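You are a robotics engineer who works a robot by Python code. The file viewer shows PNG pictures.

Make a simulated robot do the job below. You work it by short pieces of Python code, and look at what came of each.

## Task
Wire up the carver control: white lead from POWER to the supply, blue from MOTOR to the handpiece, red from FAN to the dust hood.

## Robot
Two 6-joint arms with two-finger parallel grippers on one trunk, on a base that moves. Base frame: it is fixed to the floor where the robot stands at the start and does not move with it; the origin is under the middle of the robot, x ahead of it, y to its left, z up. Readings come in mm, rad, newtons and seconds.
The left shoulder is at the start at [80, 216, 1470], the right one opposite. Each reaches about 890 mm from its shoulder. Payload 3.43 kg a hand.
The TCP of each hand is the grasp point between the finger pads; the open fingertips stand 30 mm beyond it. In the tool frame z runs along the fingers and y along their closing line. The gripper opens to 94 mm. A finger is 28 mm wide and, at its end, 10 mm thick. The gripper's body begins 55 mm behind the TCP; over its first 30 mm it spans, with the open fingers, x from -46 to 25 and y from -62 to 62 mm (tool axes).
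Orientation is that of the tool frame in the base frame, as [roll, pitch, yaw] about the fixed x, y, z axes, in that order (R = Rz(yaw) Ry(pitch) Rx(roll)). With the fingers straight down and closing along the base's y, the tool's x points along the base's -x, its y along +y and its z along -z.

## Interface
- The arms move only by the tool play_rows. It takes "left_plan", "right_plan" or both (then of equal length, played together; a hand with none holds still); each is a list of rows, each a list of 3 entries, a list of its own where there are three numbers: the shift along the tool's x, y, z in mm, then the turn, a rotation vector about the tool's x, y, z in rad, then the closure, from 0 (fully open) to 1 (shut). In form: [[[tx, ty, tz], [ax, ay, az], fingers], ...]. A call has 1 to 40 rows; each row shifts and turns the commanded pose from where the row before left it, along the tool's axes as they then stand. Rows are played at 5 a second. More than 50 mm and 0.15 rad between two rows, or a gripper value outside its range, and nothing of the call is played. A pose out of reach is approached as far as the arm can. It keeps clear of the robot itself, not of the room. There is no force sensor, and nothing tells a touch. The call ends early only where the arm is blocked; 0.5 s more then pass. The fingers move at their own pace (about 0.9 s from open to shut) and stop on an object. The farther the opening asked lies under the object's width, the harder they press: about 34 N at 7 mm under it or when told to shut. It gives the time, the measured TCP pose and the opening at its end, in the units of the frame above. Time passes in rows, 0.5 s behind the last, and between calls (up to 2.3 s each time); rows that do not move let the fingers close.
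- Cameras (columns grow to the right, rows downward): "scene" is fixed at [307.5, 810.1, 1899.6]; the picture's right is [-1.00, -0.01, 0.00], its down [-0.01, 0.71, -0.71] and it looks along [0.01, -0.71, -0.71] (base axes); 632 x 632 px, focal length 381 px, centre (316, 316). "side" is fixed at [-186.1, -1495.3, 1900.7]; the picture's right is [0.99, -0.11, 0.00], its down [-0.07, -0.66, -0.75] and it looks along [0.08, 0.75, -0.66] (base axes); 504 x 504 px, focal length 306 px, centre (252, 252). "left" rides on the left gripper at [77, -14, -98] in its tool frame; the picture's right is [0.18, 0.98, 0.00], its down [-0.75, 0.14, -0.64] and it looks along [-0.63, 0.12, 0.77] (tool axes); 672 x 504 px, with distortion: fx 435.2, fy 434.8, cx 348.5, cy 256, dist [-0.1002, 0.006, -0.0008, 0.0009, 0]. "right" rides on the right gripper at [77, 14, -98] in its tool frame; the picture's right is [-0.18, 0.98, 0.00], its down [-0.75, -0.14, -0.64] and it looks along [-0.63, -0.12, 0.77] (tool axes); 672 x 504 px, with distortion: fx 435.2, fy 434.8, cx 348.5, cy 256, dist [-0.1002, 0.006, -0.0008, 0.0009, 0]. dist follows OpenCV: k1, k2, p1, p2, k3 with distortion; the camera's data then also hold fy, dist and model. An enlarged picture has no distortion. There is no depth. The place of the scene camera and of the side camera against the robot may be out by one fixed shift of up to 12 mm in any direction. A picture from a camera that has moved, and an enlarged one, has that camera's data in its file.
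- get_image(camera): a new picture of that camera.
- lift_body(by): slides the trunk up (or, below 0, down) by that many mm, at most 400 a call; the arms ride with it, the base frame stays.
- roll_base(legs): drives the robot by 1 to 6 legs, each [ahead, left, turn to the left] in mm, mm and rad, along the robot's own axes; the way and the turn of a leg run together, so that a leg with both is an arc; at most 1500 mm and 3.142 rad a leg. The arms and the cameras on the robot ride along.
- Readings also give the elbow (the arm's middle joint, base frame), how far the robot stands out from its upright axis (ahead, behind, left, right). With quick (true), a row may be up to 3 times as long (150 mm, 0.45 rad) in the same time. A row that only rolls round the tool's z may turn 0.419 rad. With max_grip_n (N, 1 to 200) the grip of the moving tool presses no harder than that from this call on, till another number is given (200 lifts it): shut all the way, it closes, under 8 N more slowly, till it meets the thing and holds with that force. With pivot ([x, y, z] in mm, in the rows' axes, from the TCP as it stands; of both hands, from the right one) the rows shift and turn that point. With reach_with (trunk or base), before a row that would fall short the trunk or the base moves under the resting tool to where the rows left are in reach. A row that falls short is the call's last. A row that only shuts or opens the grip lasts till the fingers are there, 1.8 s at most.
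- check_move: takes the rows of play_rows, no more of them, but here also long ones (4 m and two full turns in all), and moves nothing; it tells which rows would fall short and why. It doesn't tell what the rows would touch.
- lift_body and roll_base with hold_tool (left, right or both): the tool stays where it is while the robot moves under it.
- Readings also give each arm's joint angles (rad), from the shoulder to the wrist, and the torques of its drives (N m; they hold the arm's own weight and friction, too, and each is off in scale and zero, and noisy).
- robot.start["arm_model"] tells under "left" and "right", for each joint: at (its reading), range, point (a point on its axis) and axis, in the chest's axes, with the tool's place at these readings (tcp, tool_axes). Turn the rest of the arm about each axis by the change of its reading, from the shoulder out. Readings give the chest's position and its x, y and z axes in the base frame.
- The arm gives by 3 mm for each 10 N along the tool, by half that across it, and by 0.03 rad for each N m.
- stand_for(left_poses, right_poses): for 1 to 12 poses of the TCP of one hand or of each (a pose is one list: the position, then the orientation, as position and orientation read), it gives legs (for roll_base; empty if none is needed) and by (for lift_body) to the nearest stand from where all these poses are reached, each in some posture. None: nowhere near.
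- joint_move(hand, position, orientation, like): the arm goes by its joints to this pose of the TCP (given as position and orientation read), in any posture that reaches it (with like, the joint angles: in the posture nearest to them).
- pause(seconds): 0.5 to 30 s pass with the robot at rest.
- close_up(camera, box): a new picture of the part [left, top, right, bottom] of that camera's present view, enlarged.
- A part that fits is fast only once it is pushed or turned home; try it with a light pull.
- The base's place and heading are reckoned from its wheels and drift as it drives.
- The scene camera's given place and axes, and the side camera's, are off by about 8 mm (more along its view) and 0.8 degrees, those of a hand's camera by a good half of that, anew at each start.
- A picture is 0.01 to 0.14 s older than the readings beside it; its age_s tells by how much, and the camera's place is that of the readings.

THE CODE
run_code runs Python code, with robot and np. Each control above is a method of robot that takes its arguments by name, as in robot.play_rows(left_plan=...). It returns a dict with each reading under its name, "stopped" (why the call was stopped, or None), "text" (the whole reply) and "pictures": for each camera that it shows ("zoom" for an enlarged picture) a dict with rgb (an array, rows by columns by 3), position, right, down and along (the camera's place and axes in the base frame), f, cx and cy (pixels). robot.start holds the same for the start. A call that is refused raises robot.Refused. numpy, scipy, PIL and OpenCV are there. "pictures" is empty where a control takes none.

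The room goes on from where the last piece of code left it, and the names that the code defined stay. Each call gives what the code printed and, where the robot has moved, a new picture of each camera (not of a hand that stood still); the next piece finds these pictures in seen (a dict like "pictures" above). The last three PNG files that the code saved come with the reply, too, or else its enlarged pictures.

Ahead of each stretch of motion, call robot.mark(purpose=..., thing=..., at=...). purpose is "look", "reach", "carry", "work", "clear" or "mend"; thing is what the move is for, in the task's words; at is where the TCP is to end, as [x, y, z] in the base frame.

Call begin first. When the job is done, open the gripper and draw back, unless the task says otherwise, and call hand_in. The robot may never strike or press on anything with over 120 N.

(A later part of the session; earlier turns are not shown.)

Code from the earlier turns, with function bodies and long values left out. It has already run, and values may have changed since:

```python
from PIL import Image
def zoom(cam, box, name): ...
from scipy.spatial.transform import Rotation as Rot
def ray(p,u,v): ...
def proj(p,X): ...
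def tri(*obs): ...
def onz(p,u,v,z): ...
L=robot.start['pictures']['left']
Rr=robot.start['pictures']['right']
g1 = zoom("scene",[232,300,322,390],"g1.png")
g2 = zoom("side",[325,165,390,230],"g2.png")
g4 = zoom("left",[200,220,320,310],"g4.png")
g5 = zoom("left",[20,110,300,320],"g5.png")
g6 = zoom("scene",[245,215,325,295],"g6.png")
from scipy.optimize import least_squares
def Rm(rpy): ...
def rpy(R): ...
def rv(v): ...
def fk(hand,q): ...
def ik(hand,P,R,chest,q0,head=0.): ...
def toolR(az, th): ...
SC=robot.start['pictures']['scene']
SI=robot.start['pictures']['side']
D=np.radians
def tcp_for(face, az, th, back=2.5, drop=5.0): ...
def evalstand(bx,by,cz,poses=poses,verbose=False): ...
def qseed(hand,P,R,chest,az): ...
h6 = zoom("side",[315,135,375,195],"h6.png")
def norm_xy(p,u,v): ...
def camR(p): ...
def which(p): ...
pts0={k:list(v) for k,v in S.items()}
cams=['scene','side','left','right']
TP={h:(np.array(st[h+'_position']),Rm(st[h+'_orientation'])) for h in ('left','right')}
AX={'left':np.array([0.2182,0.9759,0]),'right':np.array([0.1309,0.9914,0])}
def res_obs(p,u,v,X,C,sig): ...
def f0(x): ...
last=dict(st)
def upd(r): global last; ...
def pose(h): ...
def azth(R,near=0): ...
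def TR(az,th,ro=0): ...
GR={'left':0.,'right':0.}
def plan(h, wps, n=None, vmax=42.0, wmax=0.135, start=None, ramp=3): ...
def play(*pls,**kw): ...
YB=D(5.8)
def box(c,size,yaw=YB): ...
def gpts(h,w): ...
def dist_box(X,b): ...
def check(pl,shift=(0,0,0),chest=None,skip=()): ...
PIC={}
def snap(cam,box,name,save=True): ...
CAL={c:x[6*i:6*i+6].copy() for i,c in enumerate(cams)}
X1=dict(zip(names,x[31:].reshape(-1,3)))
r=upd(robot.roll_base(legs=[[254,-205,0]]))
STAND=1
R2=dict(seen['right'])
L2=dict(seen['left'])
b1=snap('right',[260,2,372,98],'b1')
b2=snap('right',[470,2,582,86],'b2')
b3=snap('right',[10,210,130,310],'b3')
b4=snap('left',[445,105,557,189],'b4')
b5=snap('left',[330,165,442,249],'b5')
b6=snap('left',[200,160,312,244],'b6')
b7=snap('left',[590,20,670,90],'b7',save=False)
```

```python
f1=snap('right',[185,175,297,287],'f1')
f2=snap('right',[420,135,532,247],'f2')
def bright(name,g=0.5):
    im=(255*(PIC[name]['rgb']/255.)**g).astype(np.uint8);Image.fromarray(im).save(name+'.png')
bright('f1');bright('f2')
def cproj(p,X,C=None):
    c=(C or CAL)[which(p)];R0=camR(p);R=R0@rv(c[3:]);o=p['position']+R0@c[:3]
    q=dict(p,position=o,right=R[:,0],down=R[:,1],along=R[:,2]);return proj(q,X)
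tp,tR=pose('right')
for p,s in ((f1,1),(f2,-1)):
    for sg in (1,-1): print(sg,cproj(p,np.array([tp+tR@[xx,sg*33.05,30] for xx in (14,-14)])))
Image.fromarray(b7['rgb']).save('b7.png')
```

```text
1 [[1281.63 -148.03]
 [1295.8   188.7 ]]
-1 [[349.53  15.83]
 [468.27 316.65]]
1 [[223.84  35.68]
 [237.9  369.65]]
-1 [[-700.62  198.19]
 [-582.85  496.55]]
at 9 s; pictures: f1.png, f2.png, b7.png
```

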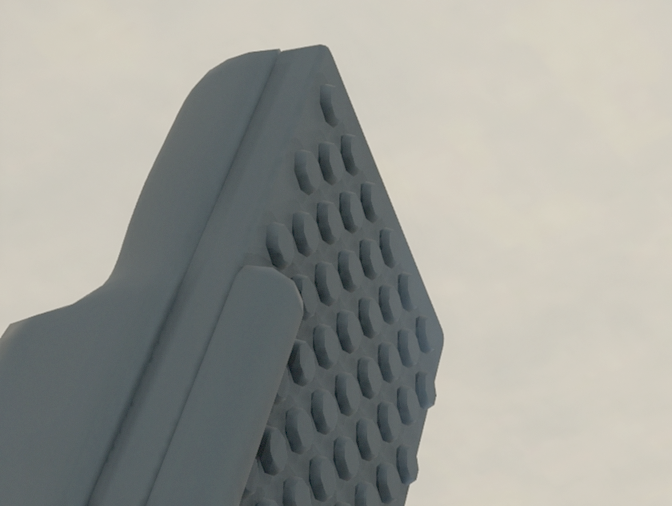

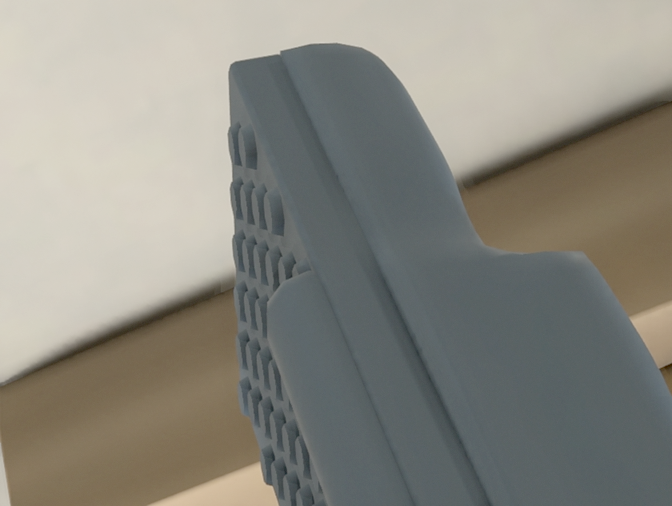

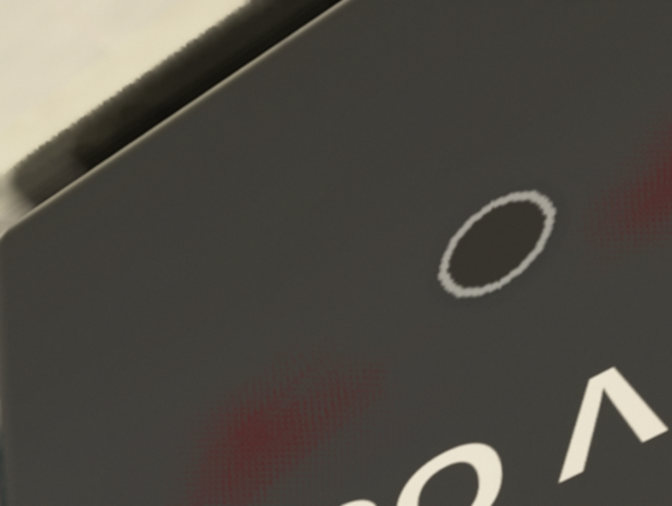

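```python
for p in (L,Rr,g4,g5): p['stand']=0;p['clock']=0.;p['tool']=TP[p['cam']];p['w']=94.
OBS={k:[(p,u,v,1.5 if which(p) in('scene','side') else 2.) for p,u,v in o] for k,o in pts0.items()}
def add(k,p,u,v,s=2.): OBS.setdefault(k,[]).append((p,u,v,s))
OBS['corner']=[o[:3]+(3.,) for o in OBS['corner']]
add('w1tip',b1,391,449,3);add('w2tip',b2,331,283,3);add('w1tip',b6,156,418,3);add('w2tip',b6,0,471,4)
add('w1rear',b6,317,470,3);add('blue1rear',b6,241,23,3);add('blue1tip',b6,403,191,4);add('blue2tip',b3,269,101,2);add('blue2rear',b3,329,436,5)
add('power',b4,439.5,152);add('motor',b4,102.5,344);add('fan',b5,534,125.5);add('hand',b5,264,279.5);add('hood',b5,58,396);add('supply',b7,497,244)
add('screw',R2,468,299,1.5)
# finger corners: (picture,u,v,sign x,sign y,sigma)
FO=[(f1,325,45,1,-1,4),(f1,444,340,-1,-1,6),(f2,231,63,1,1,4),
    (Rr,199,192,1,-1,1.2),(Rr,227,257,-1,-1,1.5),(Rr,499,140,1,1,1.2),(Rr,498,216,-1,1,2.5),
    (L,211,124,1,-1,1.2),(L,211,195,-1,-1,2.5),(L,499,176,1,1,1.2),(L,473,236,-1,1,1.5)]
BASEXY={0:np.zeros(3),1:np.array([264.,-202.5,0])}
SOL={}
def campose(p,sol):
    k=which(p);c=sol['cam'][k];R0=camR(p);R=R0@rv(c[3:]);o=p['position']+R0@c[:3]
    if k in('left','right'):
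        n=sol['pose'].get((k,p['clock']))
        if n is not None:
            t=p['tool'][0];Q=rv(n[3:]);o=t+Q@(o-t)+n[:3];R=Q@R
        o,R=to_world(o,R,p['stand'],sol)
    return o,R
def to_world(o,R,stand,sol):
    if stand==0: return o,R
    d=sol['stand'][stand];b=BASEXY[stand];Q=rv([0,0,d[3]]);return b+Q@(o-b)+d[:3],Q@R
def to_odo(X,stand=None,sol=None):
    sol=sol or SOL;stand=STAND if stand is None else stand
    if stand==0: return X
    d=sol['stand'][stand];b=BASEXY[stand];return b+(np.array(X)-d[:3]-b)@rv([0,0,d[3]])
NXY={}
def nxy(p,u,v):
    k=(id(p),u,v)
    if k not in NXY: NXY[k]=norm_xy(p,u,v)
    return NXY[k]
EXTRA=[]
def BA(show=(),sp=.3,sr=.0012):
    global SOL,CAL
    names=list(OBS);pk=sorted({(which(o[0]),o[0]['clock']) for k in names for o in OBS[k] if which(o[0]) in('left','right')});sk=[s for s in BASEXY if s]
    def unpack(x):
        s={'cam':{c:x[6*i:6*i+6] for i,c in enumerate(cams)},'sh':x[24:27],'d':x[27],'s':x[28:31],'fin':x[31:34]};i=34
        s['stand']={k:x[i+4*j:i+4*j+4] for j,k in enumerate(sk)};i+=4*len(sk)
        s['pose']={k:x[i+6*j:i+6*j+6] for j,k in enumerate(pk)};i+=6*len(pk)
        s['X']=dict(zip(names,x[i:].reshape(-1,3)));return s
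    def f(x):
        s=unpack(x);r=[];cache={}
        def ro(p,u,v,X,sig):
            k=(which(p),p.get('clock') if which(p) in('left','right') else 0)
            if k not in cache: cache[k]=campose(p,s)
            o,R=cache[k];d=R.T@(X-o);return (d[:2]/d[2]-nxy(p,u,v))*p['f']/sig
        for k in names:
            for p,u,v,sg in OBS[k]: r.append(ro(p,u,v,s['X'][k],sg))
        W={h:TP[h][0]-205*TP[h][1][:,2] for h in TP}
        for p,u,v,h,sg in [(g1,223.5,192.5,'left',1),(g6,254.5,174.5,'right',1),(h6,171,136,'left',-1),(h6,403.5,436,'right',-1),(g1,256.5,120.5,'left',0),(g6,271.5,119,'right',0),(h6,167.5,114,'left',0),(h6,391.5,402,'right',0)]:
            r.append(ro(p,u,v,W[h]+sg*s['d']*AX[h],2.5))
        for p,u,v,h,a,b in [(g1,262,513,'left',-1,1),(g1,302,513,'left',1,1),(g6,272,509,'right',-1,1),(g6,306,509,'right',1,1),(g2,246,412,'right',1,-1),(g2,270,410,'right',-1,-1),(h6,141,371,'left',1,-1),(h6,164,370,'left',-1,-1)]:
            r.append(ro(p,u,v,TP[h][0]+TP[h][1]@(s['s']*[a,b,1]),2))
        fx,fe,fz=s['fin']
        for p,u,v,a,b,sg in FO: r.append(res_obs(p,u,v,p['tool'][0]+p['tool'][1]@[a*fx,b*(p['w']/2+fe),fz],s['cam'],sg))
        r.append((s['fin']-[13,.8,29.7])/[1,.5,.5])
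        for c,p in (('scene',SC),('side',SI)):
            r.append((s['cam'][c][:3]-camR(p).T@s['sh'])/[4,4,7]);r.append(s['cam'][c][3:]/D(.5))
        for c in ('left','right'): r.append(s['cam'][c][:3]/[2.5,2.5,4]);r.append(s['cam'][c][3:]/D(.3))
        r.append(s['sh']/6)
        for k in sk: r.append(s['stand'][k]/[8,8,.3,.012])
        for k in pk: r.append(s['pose'][k]/np.r_[[sp]*3,[sr]*3])
        for e in EXTRA: r.append(np.atleast_1d(e(s)))
        return np.concatenate(r)
    g=lambda a,k,d:SOL.get(a,{}).get(k,d)
    x0=np.r_[np.concatenate([CAL[c] for c in cams]),SOL.get('sh',np.zeros(3)),37,7.7,61,-48,SOL.get('fin',[13,.8,29.7]),
        np.concatenate([g('stand',k,np.zeros(4)) for k in sk]),np.concatenate([g('pose',k,np.zeros(6)) for k in pk]),
        np.concatenate([g('X',k,X1.get(k)) if g('X',k,X1.get(k)) is not None else tri(*[o[:3] for o in OBS[k]])[0] for k in names])]
    so=least_squares(f,x0,x_scale='jac',loss='soft_l1',f_scale=1.5,max_nfev=25)
    SOL=unpack(so.x);CAL=SOL['cam'];sd=unpack(np.sqrt(np.diag(np.linalg.inv(so.jac.T@so.jac))))
    print('cost',round(so.cost,1),'dof',len(so.fun)-len(x0),'fin',SOL['fin'])
    for c in ('left','right'): print(c,CAL[c][:3],np.degrees(CAL[c][3:]),'sd',sd['cam'][c][:3],np.degrees(sd['cam'][c][3:]))
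    for k in sk: print('stand',k,SOL['stand'][k][:3],np.degrees(SOL['stand'][k][3]).round(2))
    i=0
    for k in names:
        n=2*len(OBS[k]);e=so.fun[i:i+n];i+=n
        if k in show or abs(e).max()>2.5: print(k,'odo',to_odo(SOL['X'][k]),'sd',sd['X'][k],'res',e.round(1))
    return so
so=BA(show=('w1tip','w1rear','w2tip','w2rear','power','supply','motor','fan','hand','hood','blue2tip','red2tip'))
```

```text
cost 758.3 dof 143 fin [13.38  0.28 29.29]
left [-1.78  1.76  1.73] [-0.01 -0.49  0.25] sd [0.42 0.58 1.  ] [0.11 0.11 0.15]
right [-1.05 -4.53  7.95] [-0.22  0.35 -0.45] sd [0.88 0.8  1.26] [0.25 0.32 0.25]
stand 1 [-4.99  0.49  0.22] 0.03
supply odo [844.89 178.01 891.33] sd [1.21 0.87 1.28] res [ 0.2  0.2  0.1  0.1 -0.  -2.7]
power odo [854.1   91.11 891.97] sd [1.27 0.93 1.24] res [ 0.3 -0.2  0.  -0.   0.1  0.1]
motor odo [859.72  37.14 892.31] sd [1.21 0.92 1.15] res [ 0.4 -0.1 -0.2  0.1 -0.6 -0.3  0.5  0.3]
fan odo [865.76 -17.46 892.07] sd [1.21 0.97 1.15] res [ 0.2 -0.1  0.  -0.3 -0.4 -0.1  0.3  0.1]
hand odo [874.05 -93.52 892.12] sd [1.22 1.03 1.17] res [ 0.3  0.2  0.2 -0.1 -0.2 -0.   0.2  0.2]
hood odo [ 882.53 -172.72  892.08] sd [1.25 1.1  1.22] res [ 0.3 -0.3 -0.1 -0.1 -0.2 -0.1  0.4  0.1]
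blue2tip odo [ 762.6  -247.54  843.57] sd [ 5.68 15.38 10.38] res [-37.6  37.6   7.7  -3.7 238.3   0.8]
blue2rear odo [ 689.65 -224.85  857.67] sd [1.03 1.15 1.12] res [ -0.8   1.1   0.1  -0.3  -2.2   0.7   0.8  -0.3 119.3  19.2]
w1tip odo [ 808.1  -393.98  858.6 ] sd [1.31 1.03 1.25] res [ 1.  -0.9  0.2  0.5 -0.7  0.2 -1.  -0.6 -1.  -0. ]
w2tip odo [ 791.7  -482.31  857.85] sd [1.33 1.26 1.44] res [ 0.  -0.3  0.6  0.7  0.2  0.   0.1  0.1  0.4 -0.3]
w1rear odo [ 855.63 -402.4   858.63] sd [1.49 1.72 1.51] res [-0.5 -0.4 -1.4  0.3  0.1 -0.  -0.2 -0.1]
w2rear odo [ 837.51 -489.97  858.28] sd [1.51 1.74 1.6 ] res [-0.1 -0.3 -0.2 -0.4 -0.  -0.3]
red2tip odo [577.2   73.2  856.33] sd [0.64 0.64 0.91] res [ 0.1 -0.1 -0.1  0.1  0.1 -0.2]
screw odo [ 665.76 -422.34  885.14] sd [1.1  1.18 1.23] res [-0.5 -0.4  0.2  0.8 -2.4 -0.5 -2.6  0.9]
at 9 s; pictures: none, as the robot has not moved
```

```python
OBS['blue2tip'].pop();OBS['blue2rear'].pop()
add('blue1tip',b3,269,101,2);add('blue1rear',b3,329,436,6)
SOL['X']['blue2tip']=X1['blue2tip']
so=BA(show=('w1tip','w1rear','w2tip','w2rear','power','supply','blue1tip','blue2tip','red2tip'))
def wray(p,u,v):
    o,R=campose(p,SOL);d=R@np.r_[norm_xy(p,u,v),1];return o,d/np.linalg.norm(d)
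def wz(p,u,v,z):
    o,d=wray(p,u,v);return to_odo(o+d*(z-o[2])/d[2])
zc=SOL['X']['w1tip'][2]
for n,uv,dz in [('front L mid',(300,376),2.6),('front top L',(339,382),6.2),('front top R',(398,370),6.2),('front R',(440,343),2.6),('rear L',(208,40),2.6),('rear top L',(250,36),6.2),('rear top R',(313,22),6.2),('rear R',(362,0),2.6)]:
    print(n,wz(b1,*uv,zc+dz))
```

```text
cost 38.8 dof 143 fin [13.44  0.57 29.75]
left [-2.01  2.22  1.8 ] [ 0.15 -0.35  0.07] sd [0.41 0.51 0.92] [0.1  0.09 0.14]
right [-0.41 -4.43  7.07] [-0.05  0.01  0.07] sd [0.54 0.72 1.01] [0.22 0.17 0.17]
stand 1 [-5.17  2.89  0.02] -0.09
supply odo [844.88 178.14 890.94] sd [1.17 0.81 1.17] res [-0.2  0.2 -0.1 -0.6 -0.1 -0. ]
power odo [854.75  90.82 890.67] sd [1.2  0.9  1.14] res [ 0.   0.2  0.1 -0.  -0.   0. ]
blue1tip odo [ 800.46 -206.49  856.66] sd [1.03 0.91 0.91] res [ 0.1 -0.1  0.6 -0.1  0.2 -0.5  0.   0.1]
blue2tip odo [ 738.91 -271.49  856.88] sd [1.1  1.13 1.27] res [ 0.1  0.1  0.2 -0.1]
w1tip odo [ 810.74 -394.3   856.9 ] sd [1.12 0.86 1.08] res [-0.3  0.   0.5  0.3  0.5 -0.   0.3  0.4  0.5 -0.3]
w2tip odo [ 793.29 -482.9   856.82] sd [1.18 1.02 1.23] res [ 0.4 -0.3  0.4  0.3 -0.5  0.3 -0.2 -0.1  0.1 -0.1]
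w1rear odo [ 857.66 -403.46  856.94] sd [1.39 1.64 1.36] res [-0.5 -0.2 -1.2  0.4 -0.1 -0.1 -0.  -0. ]
w2rear odo [ 839.83 -491.05  856.61] sd [1.4  1.66 1.46] res [-0.3 -0.2  0.  -0.4 -0.2 -0.4]
red2tip odo [576.75  72.3  856.22] sd [0.63 0.58 0.82] res [ 0.1 -0.6  0.2  0.1  0.1 -0.4]
front L mid [ 821.08 -390.18  859.5 ]
front top L [ 820.46 -393.88  863.1 ]
front top R [ 819.34 -399.05  863.1 ]
front R [ 818.72 -402.79  859.5 ]
rear L [ 847.77 -395.53  859.5 ]
rear top L [ 847.42 -399.39  863.1 ]
rear top R [ 846.33 -404.36  863.1 ]
rear R [ 845.42 -408.06  859.5 ]
at 9 s; pictures: none, as the robot has not moved
```

```python
pA,RA=tcp_for((819.9,-396.5,856.8),D(168.7),D(5),back=2.5,drop=4.6)
print(pA)
pl=plan('right',[list(pA+[-6,1,35])+[168.7,5,.6],list(pA)+[168.7,5,.64]],vmax=22)
check(pl,shift=(-5,3,0))
robot.mark(purpose='reach',thing='white lead, first plug',at=pA.round().tolist())
r=play(pl)
c1=snap('right',[240,130,380,270],'c1')
```

```text
[ 838.59 -400.24  883.31]
right 8 rows; joint margin [0.09 7.  ] ik err 0.0 q end [-0.04  0.51  0.    0.92  0.02 -1.51 -2.91] {'roof': (45.1, 3), 'shelf': (2.7, 3), 'table': (0.2, 7)}
right t 11.2 at [ 838.6 -401.   882.8] [168.43   4.93   0.02] err [ 0.01 -0.76 -0.51] w 34.4 q [-0.045, 0.503, 0.0, 0.92, 0.021, -1.506, -2.906] chest [263.3, -207.1, 1469.3]
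at 11 s; pictures: scene, right, side, c1.png
```

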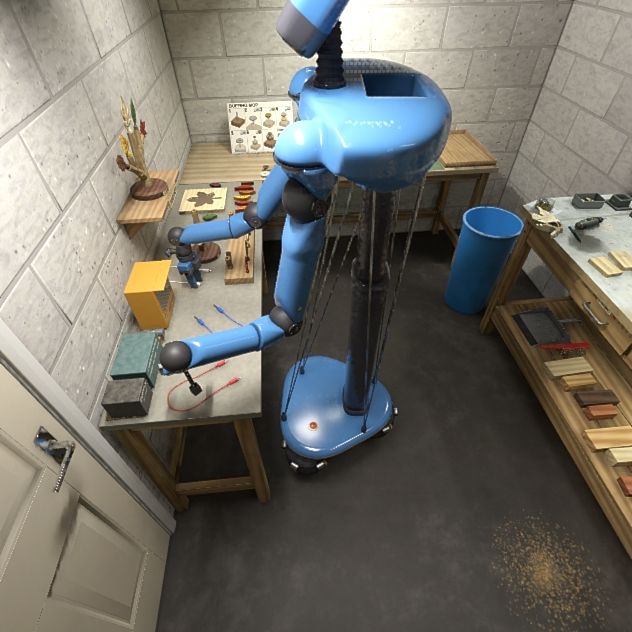

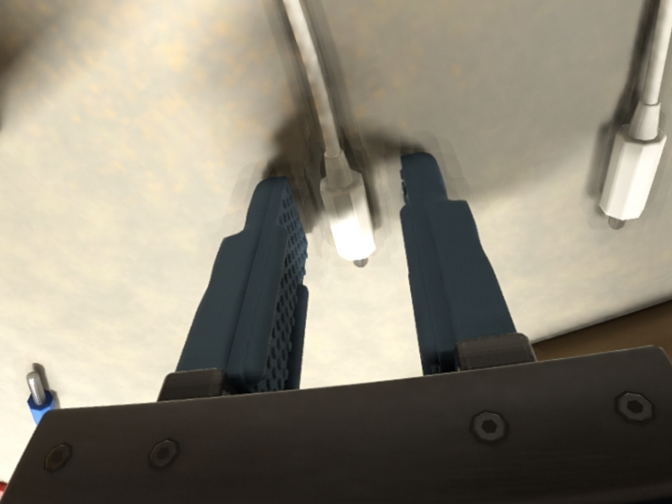

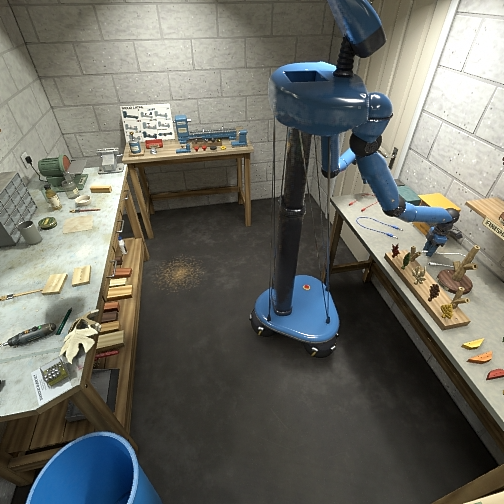

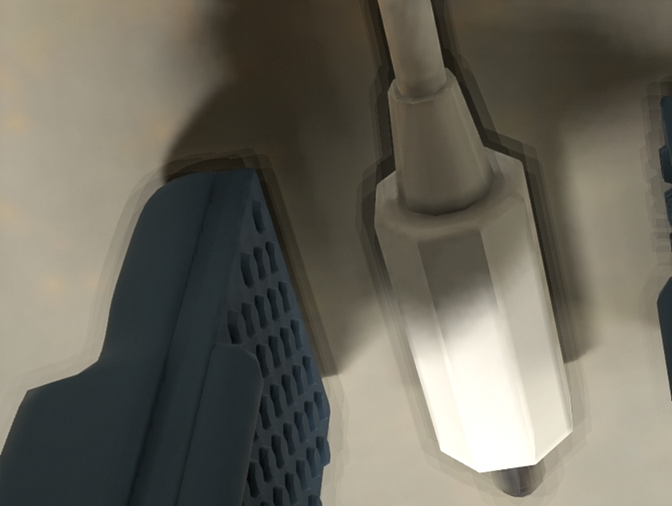

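```python
c2=snap('right',[560,110,670,240],'c2')
c3=snap('right',[2,350,102,425],'c3')
add('Aftl',b1,339,382);add('Aftl',c1,479,472);add('Aftr',b1,398,370);add('Aftr',c1,535,464)
add('Afl',b1,300,376);add('Afl',c1,441,451);add('Afr',b1,440,343);add('Afr',c1,571,431)
add('w1rear',c1,421,80,6)
FO+= [(c1,253,168,1,-1,4),(c1,330,408,-1,-1,6)]
so=BA(show=('Aftl','Aftr','Afl','Afr','w1tip','w1rear'))
tp,tR=pose('right')
for k in ('Aftl','Aftr','Afl','Afr','w1tip','w1rear'): print(k,(to_odo(SOL['X'][k])-tp)@tR)
```

```text
cost 46.9 dof 153 fin [13.51  0.77 29.82]
left [-2.14  2.24  1.25] [ 0.13 -0.3   0.1 ] sd [0.42 0.51 0.9 ] [0.1  0.1  0.14]
right [ 0.14 -4.01  6.55] [ 0.02 -0.11 -0.13] sd [0.54 0.67 0.99] [0.21 0.17 0.16]
stand 1 [-5.19  3.15 -0.  ] -0.16
w1tip odo [ 811.14 -393.82  857.25] sd [1.13 0.86 1.05] res [-0.2 -0.   0.4  0.3  0.4 -0.   0.3  0.3  0.5 -0.2]
w1rear odo [ 858.53 -403.6   856.94] sd [1.21 0.98 1.05] res [-0.7 -0.5 -0.9  0.7 -0.1 -0.3  0.2 -0.1  0.   0.3]
Aftl odo [ 820.17 -392.98  861.54] sd [1.35 0.9  1.32] res [-0.2  0.   0.2 -0. ]
Aftr odo [ 819.   -398.21  861.43] sd [1.36 0.89 1.32] res [-0.1  0.   0.1 -0. ]
Afl odo [ 820.74 -389.22  857.76] sd [1.35 0.91 1.35] res [ 0. -0. -0.  0.]
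Afr odo [ 818.42 -401.93  857.84] sd [1.37 0.89 1.35] res [-0.4  0.1  0.4 -0.1]
Aftl [-17.77  -4.17  22.87]
Aftr [-17.85   1.19  22.99]
Afl [-17.64  -7.97  26.65]
Afr [-17.36   4.95  26.55]
w1tip [-26.05  -1.53  27.89]
w1rear [22.2  -1.46 24.04]
at 11 s; pictures: c2.png, c3.png
```

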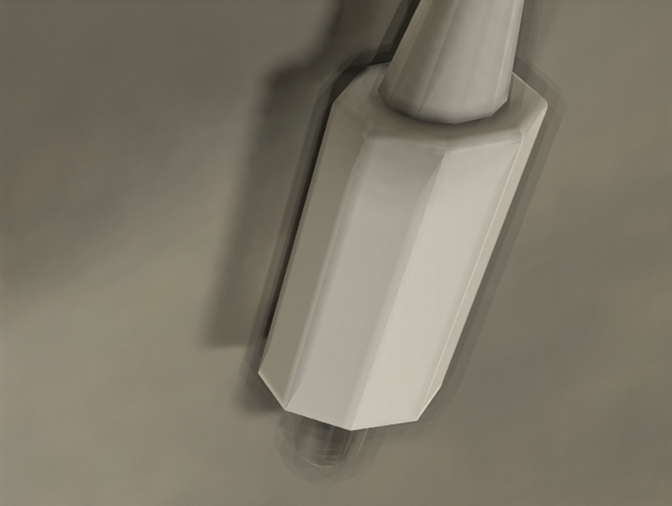

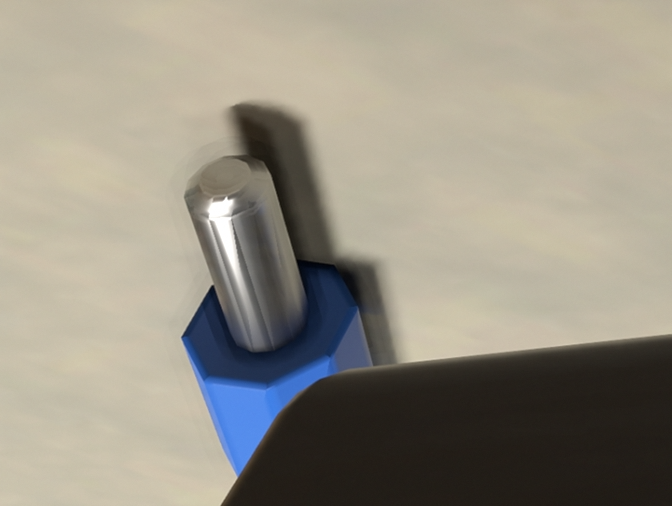

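```python
add('blue1tip',c3,225,176,2)
add('Bftl',b2,265,190);add('Bftl',c2,285,410);add('Bftr',b2,328,193);add('Bftr',c2,351,429);add('Bfr',b2,401,177);add('Bfr',c2,417,420)
EXTRA=[lambda s:(s['X']['Aftl'][2]/2+s['X']['Aftr'][2]/2-6.5-s['X']['w1tip'][2])/.25,lambda s:(s['X']['w2tip'][2]-s['X']['w1tip'][2])/.3,lambda s:(s['X']['w1rear'][2]-s['X']['w1tip'][2])/.3]
so=BA(show=('Aftl','Aftr','Afl','Afr','w1tip','w1rear','Bftl','Bftr','Bfr','blue1tip','red2tip','power','supply'))
for k in ('Aftl','Aftr','Afl','Afr','w1tip','w1rear'): print(k,(to_odo(SOL['X'][k])-tp)@tR)
print(SOL['pose'])
```

```text
cost 48.8 dof 161 fin [13.58  0.92 29.81]
left [-2.18  2.37  0.88] [ 0.17 -0.28  0.11] sd [0.43 0.5  0.89] [0.1  0.09 0.14]
right [ 0.01 -3.88  5.79] [ 0.03 -0.05 -0.15] sd [0.51 0.59 0.91] [0.18 0.16 0.15]
stand 1 [-4.9   2.72  0.01] -0.12
supply odo [844.69 179.11 891.2 ] sd [1.16 0.8  1.14] res [-0.2  0.2 -0.1 -0.7 -0.1 -0. ]
power odo [854.65  91.71 890.86] sd [1.19 0.89 1.1 ] res [-0.   0.1  0.1 -0.1 -0.   0. ]
blue1tip odo [ 800.5  -205.18  856.98] sd [1.02 0.88 0.85] res [-0.1  0.1  0.4 -0.6  0.3 -0.3  0.4 -0.1 -0.1  0.1]
w1tip odo [ 811.09 -393.83  856.39] sd [1.11 0.86 0.88] res [-0.2  0.3  0.4  0.5  0.6 -0.3  0.4  0.3  0.5 -0.5]
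w1rear odo [ 858.3  -403.47  856.41] sd [1.19 0.96 0.9 ] res [-0.6 -0.4 -1.   0.7 -0.2 -0.3  0.  -0.1 -0.1  0.1]
red2tip odo [576.59  72.63 855.9 ] sd [0.63 0.58 0.78] res [ 0.1 -0.8  0.2  0.1  0.1 -0.5]
Aftl odo [ 820.95 -393.39  862.88] sd [1.13 0.85 0.95] res [-0.2 -0.1  0.2  0.2]
Aftr odo [ 819.79 -398.61  862.77] sd [1.14 0.85 0.95] res [-0.1 -0.1  0.1  0.2]
Afl odo [ 821.44 -389.62  858.97] sd [1.16 0.86 1.03] res [ 0. -0. -0.  0.]
Afr odo [ 819.14 -402.28  859.05] sd [1.17 0.85 1.03] res [-0.4  0.1  0.4 -0.1]
Bftl odo [ 804.16 -478.38  858.73] sd [1.26 0.92 1.1 ] res [-0.3  0.2  0.3 -0.2]
Bftr odo [ 803.61 -482.04  862.51] sd [1.26 0.93 1.08] res [ 0.1 -0.1 -0.2  0.1]
Bfr odo [ 802.56 -487.32  862.55] sd [1.27 0.94 1.09] res [-0.1  0.1  0.1 -0.1]
Aftl [-17.04  -3.92  21.46]
Aftr [-17.11   1.42  21.58]
Afl [-16.98  -7.72  25.38]
Afr [-16.69   5.15  25.28]
w1tip [-26.02  -1.52  28.75]
w1rear [21.99 -1.54 24.59]
{('left', 0.0): array([-0.01,  0.04, -0.03,  0.  ,  0.  ,  0.  ]), ('left', 5.8): array([-0.03, -0.02, -0.02, -0.  , -0.  , -0.  ]), ('left', 8.9): array([ 0.12,  0.03, -0.03,  0.  , -0.  ,  0.  ]), ('right', 0.0): array([ 0.  , -0.05, -0.01, -0.  ,  0.  , -0.  ]), ('right', 8.9): array([-0.01,  0.43, -0.21,  0.  ,  0.  ,  0.  ]), ('right', 11.2): array([-0.12, -0.53,  0.27,  0.  ,  0.  ,  0.  ])}
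at 11 s; pictures: none, as the robot has not moved
```

```python
def grip(h,c,**kw):
    r=upd(robot.play_rows(**{h+'_plan':[[[0,0,0],[0,0,0],c]]},**kw));GR[h]=c
    print(h,'width',r[h+'_gripper_width'],r[h+'_position']);return r
GR['right']=1.
pl=plan('right',[[830,-399,900,168.4,5,1],[795,-388,940,158,5,1],[745,-310,990,100,5,1],[715,-170,1000,6,5,1]],vmax=32)
check(dict(pl,poses=[(p,R,.86) for p,R,g in pl['poses']]),shift=(-5,3,0))
GR['right']=.64
print(robot.check_move(right_plan=pl['rows'])['text'])
```

```text
right 26 rows; joint margin [0.09 9.  ] ik err 0.0 q end [-0.62  0.25  0.    1.68 -0.04 -1.85  0.5 ] {'roof': (47.6, 2), 'shelf': (17.5, 1), 'table': (4.4, 0)}
every row is in reach
at 11 s; pictures: scene, side
```

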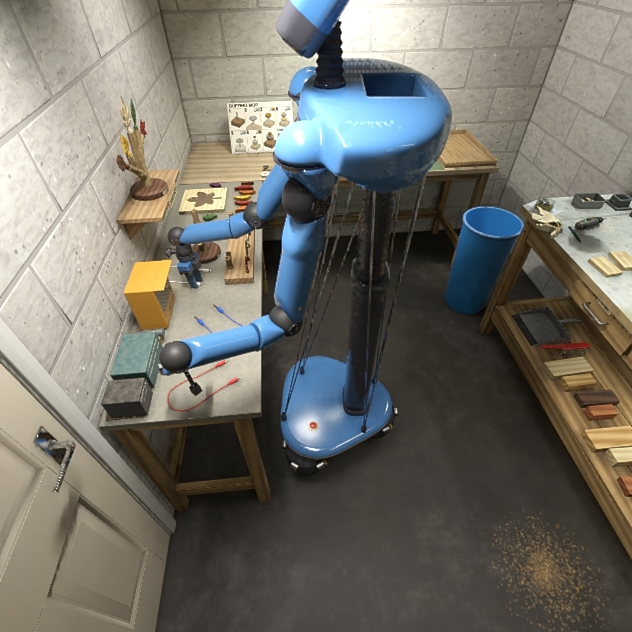

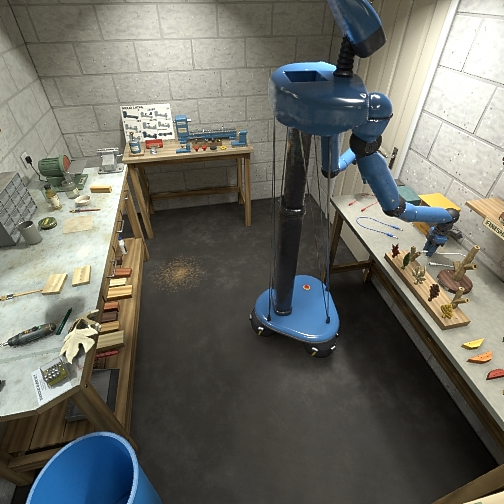

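```python
robot.mark(purpose='reach',thing='white lead, first plug',at=pA.round().tolist())
r=grip('right',1.)
d1=snap('right',[285,150,415,280],'d1')
if 8<r['right_gripper_width']<15:
    pl=plan('right',[[830,-399,900,168.4,5,1],[795,-388,940,158,5,1],[745,-310,990,100,5,1],[715,-170,1000,6,5,1]],vmax=32)
    robot.mark(purpose='carry',thing='white lead to POWER',at=[715,-170,1000])
    r=play(pl)
    d2=snap('right',[285,150,415,280],'d2')
```

```text
right width 11.9 [839.7, -400.3, 882.6]
right t 17.7 at [ 715.4 -171.5 1000.8] [6.   4.93 0.03] err [ 0.4 -1.5  0.8] w 11.9 q [-0.618, 0.25, 0.0, 1.682, -0.042, -1.857, 0.492] chest [263.4, -206.8, 1469.3]
at 18 s; pictures: scene, right, side, d1.png, d2.png
```

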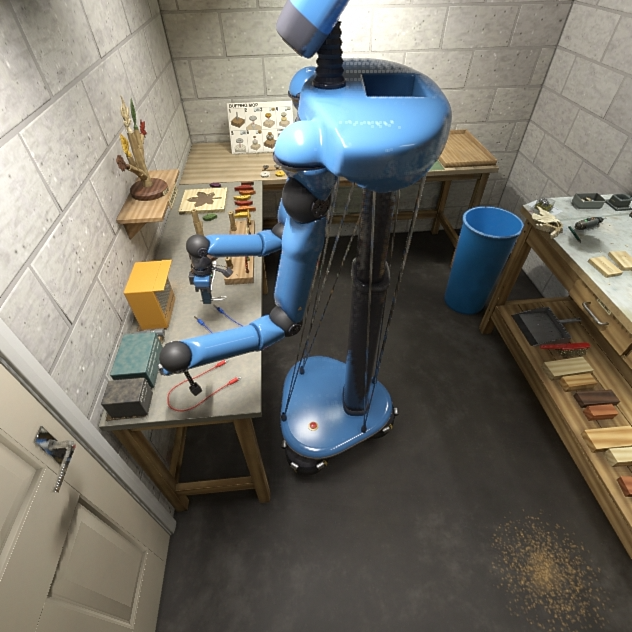

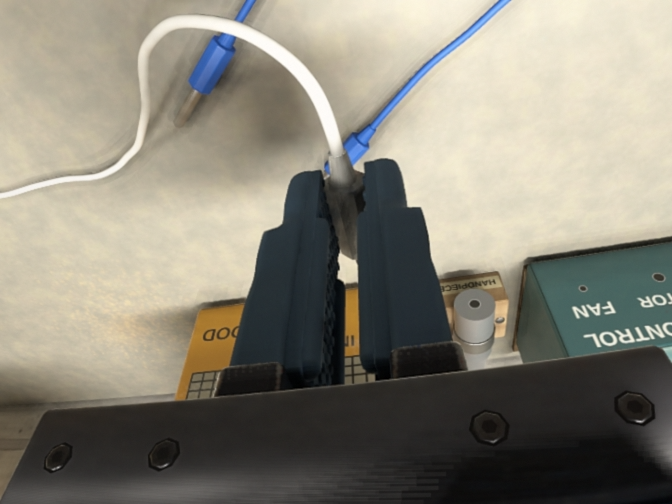

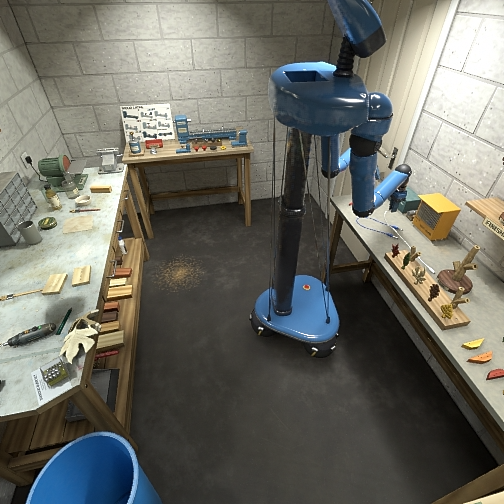

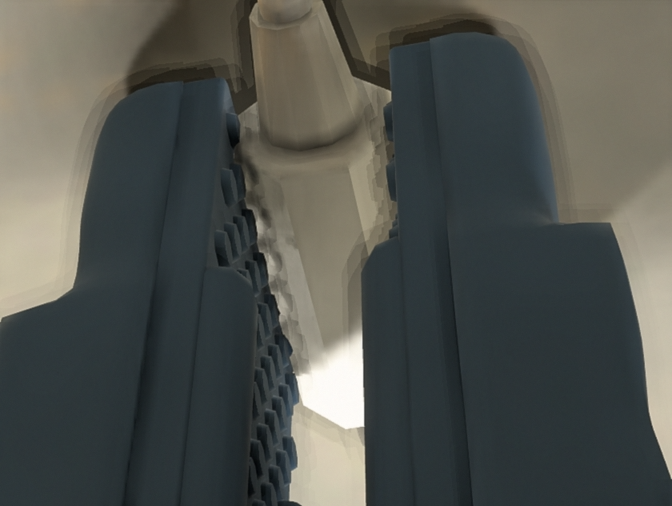

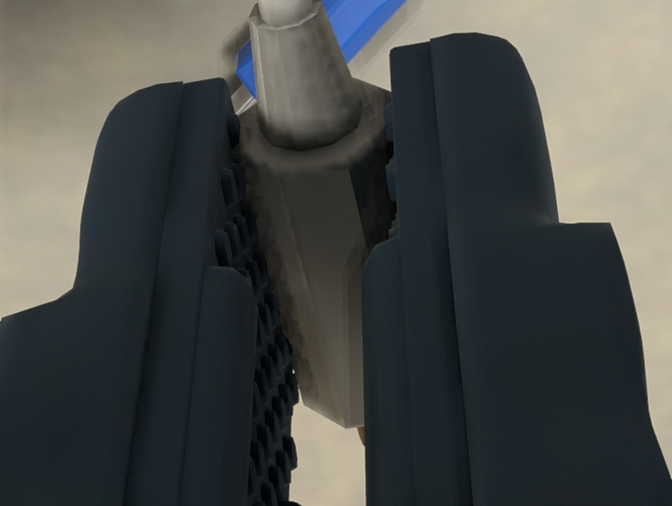

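```python
d3=snap('right',[560,240,670,324],'d3')
d4=snap('right',[430,262,542,346],'d4')
robot.mark(purpose='carry',thing='white lead to POWER',at=[703,55,1000])
r=upd(robot.roll_base(legs=[[-13,225,0.008]]))
STAND=2;BASEXY[2]=np.array(r['robot x, y, heading'][:2]+[0.])
print(r['text'])
```

```text
clock: 19.8
left_position: [696.1, 367.7, 1014.3]
left_orientation: [3.138, 0.61, 2.006]
left_gripper_width: 94.0
left_joint angles: [0.658, 0.133, 0.0, 1.765, 0.651, -1.958, -1.555]
left_joint torques: [-0.06, 14.22, 0.4, 4.68, 0.49, 0.05, 0.16]
left_elbow: [400.2, 281.8, 1114.3]
right_position: [703.3, 52.8, 1001.3]
right_orientation: [3.139, 0.084, -3.03]
right_gripper_width: 11.9
right_joint angles: [-0.618, 0.248, 0.0, 1.684, -0.042, -1.857, 0.49]
right_joint torques: [0.0, 12.63, -0.24, 7.56, 0.04, 0.19, 0.03]
right_elbow: [429.5, -127.5, 1129.2]
trunk travel left (down, up): [-801.0, 39.0]
robot x, y, heading: [249.0, 17.4, -0.002]
stands out: [509.0, 365.0, 520.0, 351.0]
chest position: [252.0, 13.5, 1468.9]
chest axes: [[1.0, -0.0006, -0.0006], [0.0006, 1.0, 0.0024], [0.0006, -0.0024, 1.0]]
at 20 s; pictures: scene, right, left, side, d3.png, d4.png
```

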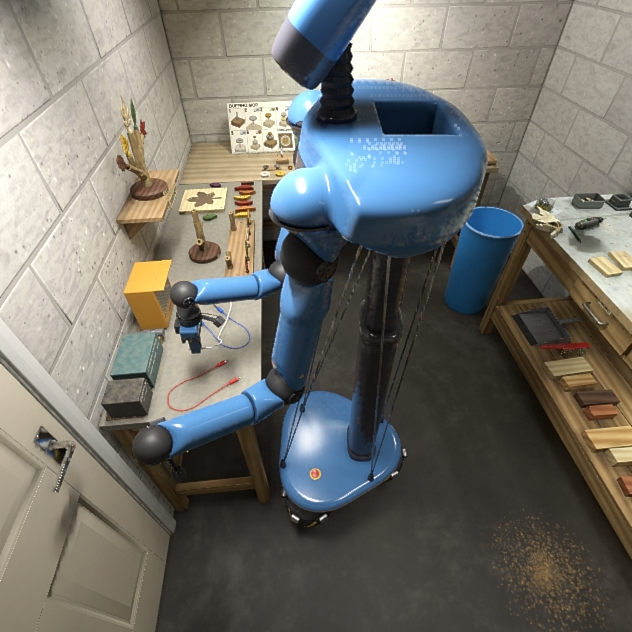

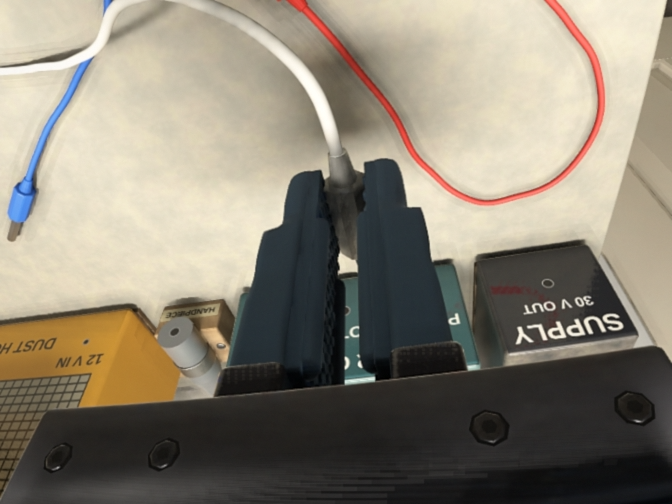

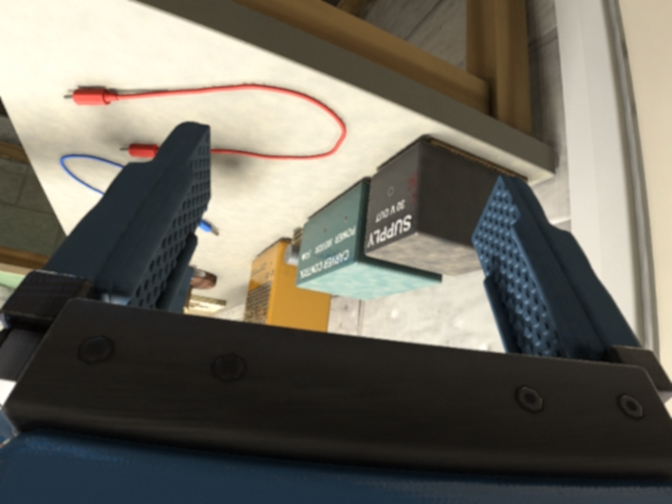

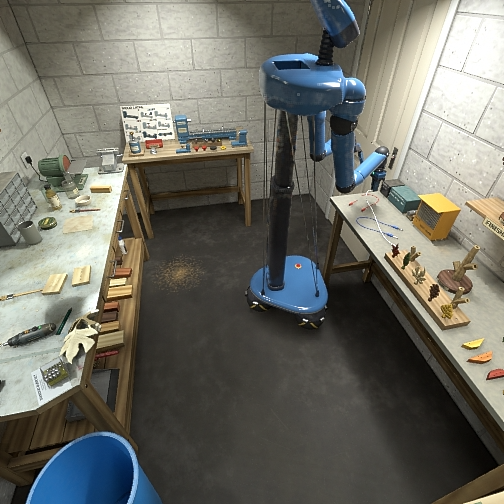

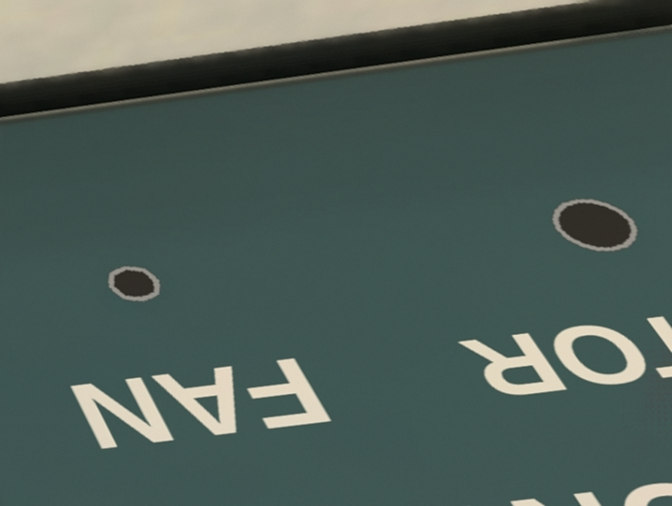

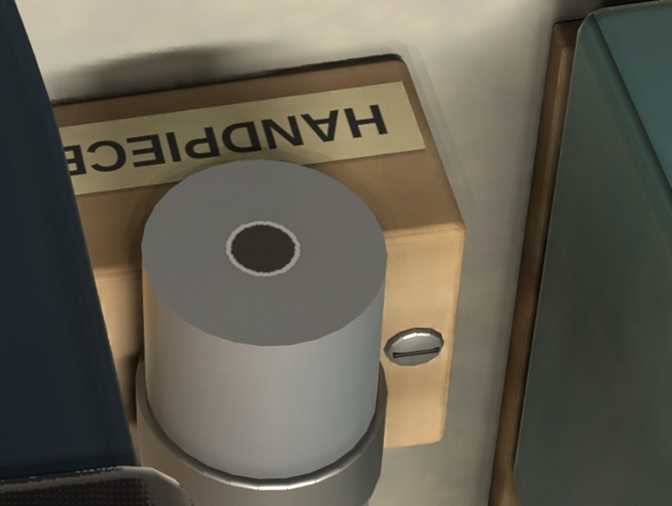

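```python
e1=snap('right',[495,245,607,329],'e1')
e2=snap('right',[70,300,190,384],'e2')
e3=snap('left',[295,175,407,259],'e3')
e4=snap('right',[300,235,400,335],'e4',save=False)
for n,p in list(PIC.items())+[('L',L),('Rr',Rr)]:
    if 'tool' in p:
        tp,tR=p['tool'];print(n,p['clock'],p['position'],(p['position']-tp)@tR,(tR.T@camR(p))[:,2].round(4)*100,p['age_s'])
r=robot.get_image(camera='scene');print(r['text'],r.keys())
```

```text
a1 5.8 [ 381.9  454.3 1050.6] [ 77.39 -13.27 -97.6 ] [-62.96  12.07  76.75] 0.089
a2 5.8 [ 381.9  454.3 1050.6] [ 77.39 -13.27 -97.6 ] [-62.96  12.07  76.75] 0.089
a3 5.8 [ 381.9  454.3 1050.6] [ 77.39 -13.27 -97.6 ] [-62.96  12.07  76.75] 0.089
b1 8.9 [ 886.7 -434.  1057.5] [ 77.92  14.9  -98.  ] [-63.13 -12.07  76.61] 0.071
b2 8.9 [ 886.7 -434.  1057.5] [ 77.92  14.9  -98.  ] [-63.13 -12.07  76.61] 0.071
b3 8.9 [ 886.7 -434.  1057.5] [ 77.92  14.9  -98.  ] [-63.13 -12.07  76.61] 0.071
b4 8.9 [ 645.4  244.  1050.1] [ 77.49 -15.04 -97.51] [-62.98  11.81  76.78] 0.077
b5 8.9 [ 645.4  244.  1050.1] [ 77.49 -15.04 -97.51] [-62.98  11.81  76.78] 0.077
b6 8.9 [ 645.4  244.  1050.1] [ 77.49 -15.04 -97.51] [-62.98  11.81  76.78] 0.077
b7 8.9 [ 645.4  244.  1050.1] [ 77.49 -15.04 -97.51] [-62.98  11.81  76.78] 0.077
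f1 8.9 [ 886.7 -434.  1057.5] [ 77.92  14.9  -98.  ] [-63.13 -12.07  76.61] 0.071
f2 8.9 [ 886.7 -434.  1057.5] [ 77.92  14.9  -98.  ] [-63.13 -12.07  76.61] 0.071
c1 11.2 [ 920.  -431.   972.5] [ 77.74  13.1  -96.73] [-63.17 -11.88  76.6 ] 0.085
c2 11.2 [ 920.  -431.   972.5] [ 77.74  13.1  -96.73] [-63.17 -11.88  76.6 ] 0.085
c3 11.2 [ 920.  -431.   972.5] [ 77.74  13.1  -96.73] [-63.17 -11.88  76.6 ] 0.085
d1 12.1 [ 919.1 -432.   973.3] [ 76.04  15.17 -97.59] [-63.07 -11.89  76.69] 0.073
d2 17.7 [ 629.5 -165.3 1091.3] [ 76.7   15.19 -97.44] [-63.16 -11.82  76.62] 0.082
d3 17.7 [ 629.5 -165.3 1091.3] [ 76.7   15.19 -97.44] [-63.16 -11.82  76.62] 0.082
d4 17.7 [ 629.5 -165.3 1091.3] [ 76.7   15.19 -97.44] [-63.16 -11.82  76.62] 0.082
e1 19.8 [ 615.7   57.3 1091.3] [ 78.7   14.48 -96.91] [-63.14 -11.71  76.65] 0.075
e2 19.8 [ 615.7   57.3 1091.3] [ 78.7   14.48 -96.91] [-63.14 -11.71  76.65] 0.075
e3 19.8 [ 632.1  469.8 1050.1] [ 77.49 -14.64 -97.89] [-63.08  11.98  76.67] 0.081
e4 19.8 [ 615.7   57.3 1091.3] [ 78.7   14.48 -96.91] [-63.14 -11.71  76.65] 0.075
L 0.0 [ 363.6  121.5 1097.3] [ 77.11 -12.6  -98.14] [-63.09  11.63  76.71] 0.079
Rr 0.0 [ 368.2 -249.3 1096.4] [ 76.11  13.2  -97.8 ] [-62.95 -11.61  76.83] 0.073
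taken dict_keys(['stopped', 'text', 'taken', 'pictures'])
at 20 s; pictures: e1.png, e2.png, e3.png
```

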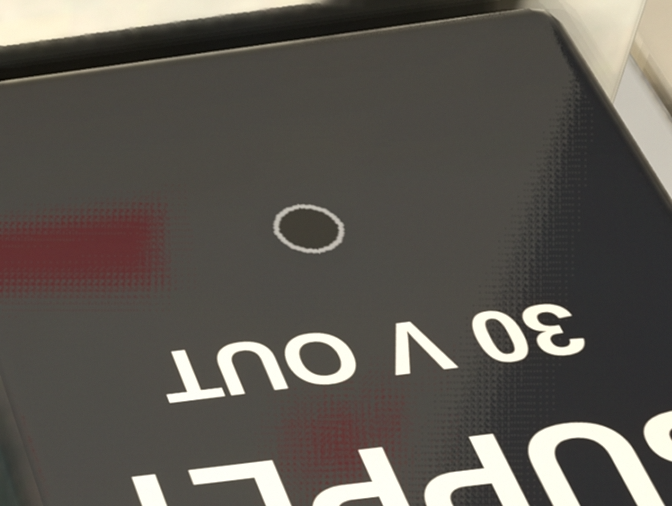

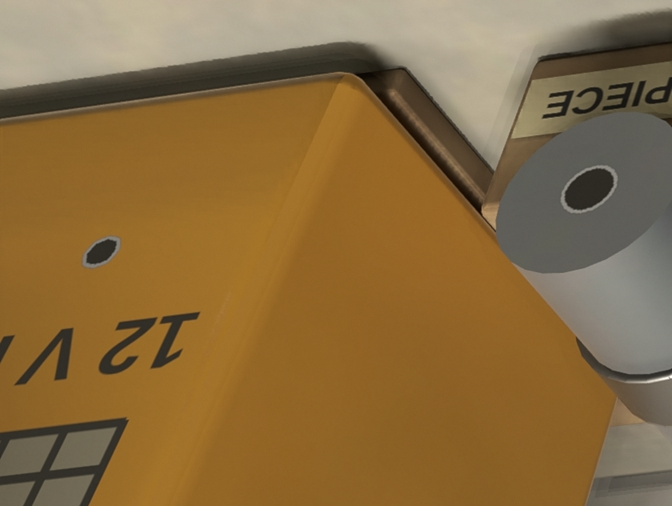

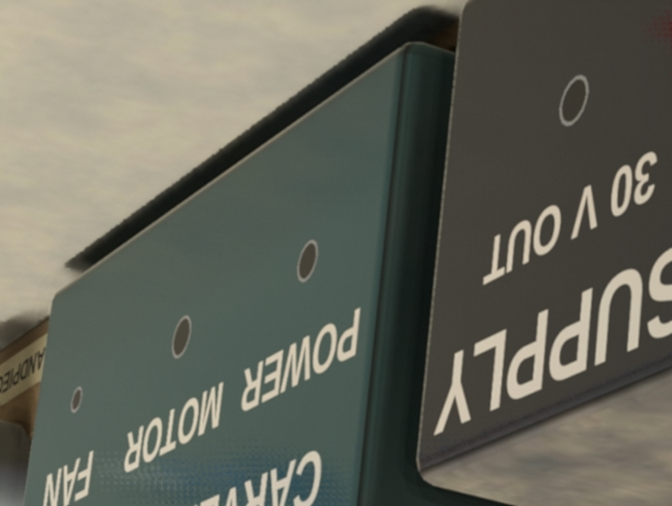

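```python
from scipy.ndimage import map_coordinates, gaussian_filter
def mount(h):
    s=1 if h=='right' else -1
    r=np.array([-s*.1843,.9829,0]);a=np.array([-.6308,-s*.1183,.7669]);a-=r*(a@r)/(r@r);r/=np.linalg.norm(r);a/=np.linalg.norm(a)
    return np.array([77.2,s*14.2,-97.6]),np.stack([r,np.cross(a,r),a],1)
def nominal(p):
    if '_nom' not in p:
        k=which(p);o,R=np.array(p['position'],float),camR(p)
        if k in('left','right') and 'tool' in p:
            m,M=mount(k);tp,tR=p['tool'];o=(o+tp+tR@m)/2;R=R@rv(Rot.from_matrix(R.T@tR@M).as_rotvec()/2)
        p['_nom']=(o,R)
    return p['_nom']
def campose(p,sol):
    k=which(p);c=sol['cam'][k];o,R0=nominal(p);R=R0@rv(c[3:]);o=o+R0@c[:3]
    if k in('left','right'):
        n=sol['pose'].get((k,p['clock']))
        if n is not None:
            t=p['tool'][0];Q=rv(n[3:]);o=t+Q@(o-t)+n[:3];R=Q@R
        o,R=to_world(o,R,p['stand'],sol)
    return o,R
def cam_in_tool(h,C=None):
    m,M=mount(h);c=(C or CAL)[h];return m+M@c[:3],M@rv(c[3:])
def toolpose(p,sol=None):
    sol=sol or SOL;o,R=campose(p,sol);m,M=cam_in_tool(which(p),sol['cam']);tR=R@M.T;return o-tR@m,tR
def res_obs(p,u,v,X,C,sig):   # used for finger corners only: point given via p['tool']
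    Xt=(X-p['tool'][0])@p['tool'][1];m,M=cam_in_tool(which(p),C);d=M.T@(Xt-m);return (d[:2]/d[2]-nxy(p,u,v))*p['f']/sig
def wproj(p,X):
    o,R=campose(p,SOL);return proj(dict(p,position=o,right=R[:,0],down=R[:,1],along=R[:,2]),X)
def tproj(p,Xt):
    o,R=cam_in_tool(which(p));return proj(dict(p,position=o,right=R[:,0],down=R[:,1],along=R[:,2]),Xt)
SOL['stand'][2]=np.zeros(4)
FN=np.array([np.cos(YB),np.sin(YB),0]);FT=np.array([-np.sin(YB),np.cos(YB),0]);UP=np.array([0,0,1.])
RAD={'power':3.6,'supply':3.6,'motor':4.,'hand':4.,'fan':2.5,'hood':2.5}
def ring(p,k,guess=None,win=8,verbose=True):
    g=gaussian_filter(p['rgb'].astype(float).min(2),.7);X=SOL['X'][k];t=np.linspace(0,2*np.pi,90,endpoint=False)
    c0=wproj(p,X)[0];E=wproj(p,X+np.outer(np.cos(t),FT)+np.outer(np.sin(t),UP))-c0
    if guess is not None: c0=np.array(guess,float)
    def val(c,r): q=c+E*r;return map_coordinates(g,[q[:,1]-.5,q[:,0]-.5],order=1,mode='nearest')
    def sc(x):
        a=val(x[:2],x[2]);return -np.sqrt(np.clip(np.minimum(a-val(x[:2],x[2]-.6),a-val(x[:2],x[2]+.6)),0,None)+1).mean()
    B=min(((sc([c0[0]+i,c0[1]+j,RAD[k]]),i,j) for i in np.arange(-win,win+.1,max(1,win/14)) for j in np.arange(-win,win+.1,max(1,win/14))))
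    from scipy.optimize import minimize
    x0=np.array([c0[0]+B[1],c0[1]+B[2],RAD[k]])
    o=minimize(sc,x0,method='Nelder-Mead',options=dict(initial_simplex=np.r_[[x0],x0+np.diag([2,2,.3])]))
    if verbose: print(k,o.x,'score',round(-o.fun,1),'pred',wproj(p,X)[0])
    return o.x[:2],-o.fun
for p,k,g in [(d3,'fan',(134,284)),(d3,'motor',(595,225)),(d4,'hand',(263,248)),(e1,'supply',(309,229)),(e2,'hood',(101,252)),(e2,'hand',(589,189)),(e3,'supply',(574,100)),(e3,'power',(308,261)),(e3,'motor',(182,336)),(e3,'fan',(77,399))]:
    c,s_=ring(p,k,g,3);add(k,p,c[0],c[1],1.)
for k in RAD:
    for i,(p,u,v,s_) in enumerate(OBS[k]):
        if which(p)=='left' and p['clock']<10:
            c,_=ring(p,k,(u,v),2);OBS[k][i]=(p,c[0],c[1],1.)
FO+=[(d1,226,79,1,-1,4),(d1,390,48,1,1,4)]
```

```text
fan [134.   283.62   2.64] score 8.5 pred [127.78 266.62]
motor [594.8  225.1    4.07] score 8.5 pred [594.2  208.11]
hand [263.07 248.61   4.03] score 6.8 pred [255.52 229.54]
supply [308.8  228.67   3.59] score 10.3 pred [311.6  193.98]
hood [101.44 251.97   2.59] score 7.5 pred [ 76.88 215.8 ]
hand [589.2  189.1    4.01] score 6.4 pred [569.37 154.14]
supply [573.95 100.56   3.59] score 6.3 pred [538.1  102.35]
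power [307.55 261.02   3.67] score 4.4 pred [277.19 261.8 ]
motor [181.57 336.91   4.13] score 3.7 pred [153.01 338.24]
fan [ 76.55 399.58   2.67] score 3.0 pred [ 50.9  400.23]
power [439.19 152.48   3.62] score 7.6 pred [436.98 148.79]
supply [496.67 244.11   3.58] score 9.7 pred [494.21 239.74]
motor [539.97 229.45   4.09] score 5.6 pred [544.93 229.19]
motor [102.45 344.21   4.07] score 7.0 pred [100.56 341.32]
hand [214.5  302.27   4.24] score 3.3 pred [218.97 301.3 ]
hand [263.9  279.88   4.14] score 4.2 pred [262.13 276.79]
fan [390.52 262.66   2.63] score 5.2 pred [395.25 261.78]
fan [533.84 125.59   2.64] score 6.3 pred [531.94 122.43]
hood [ 61.89 336.3    2.62] score 3.2 pred [ 66.13 335.08]
hood [ 58.29 396.39   2.6 ] score 3.7 pred [ 56.8  393.26]
at 20 s; pictures: none, as the robot has not moved
```

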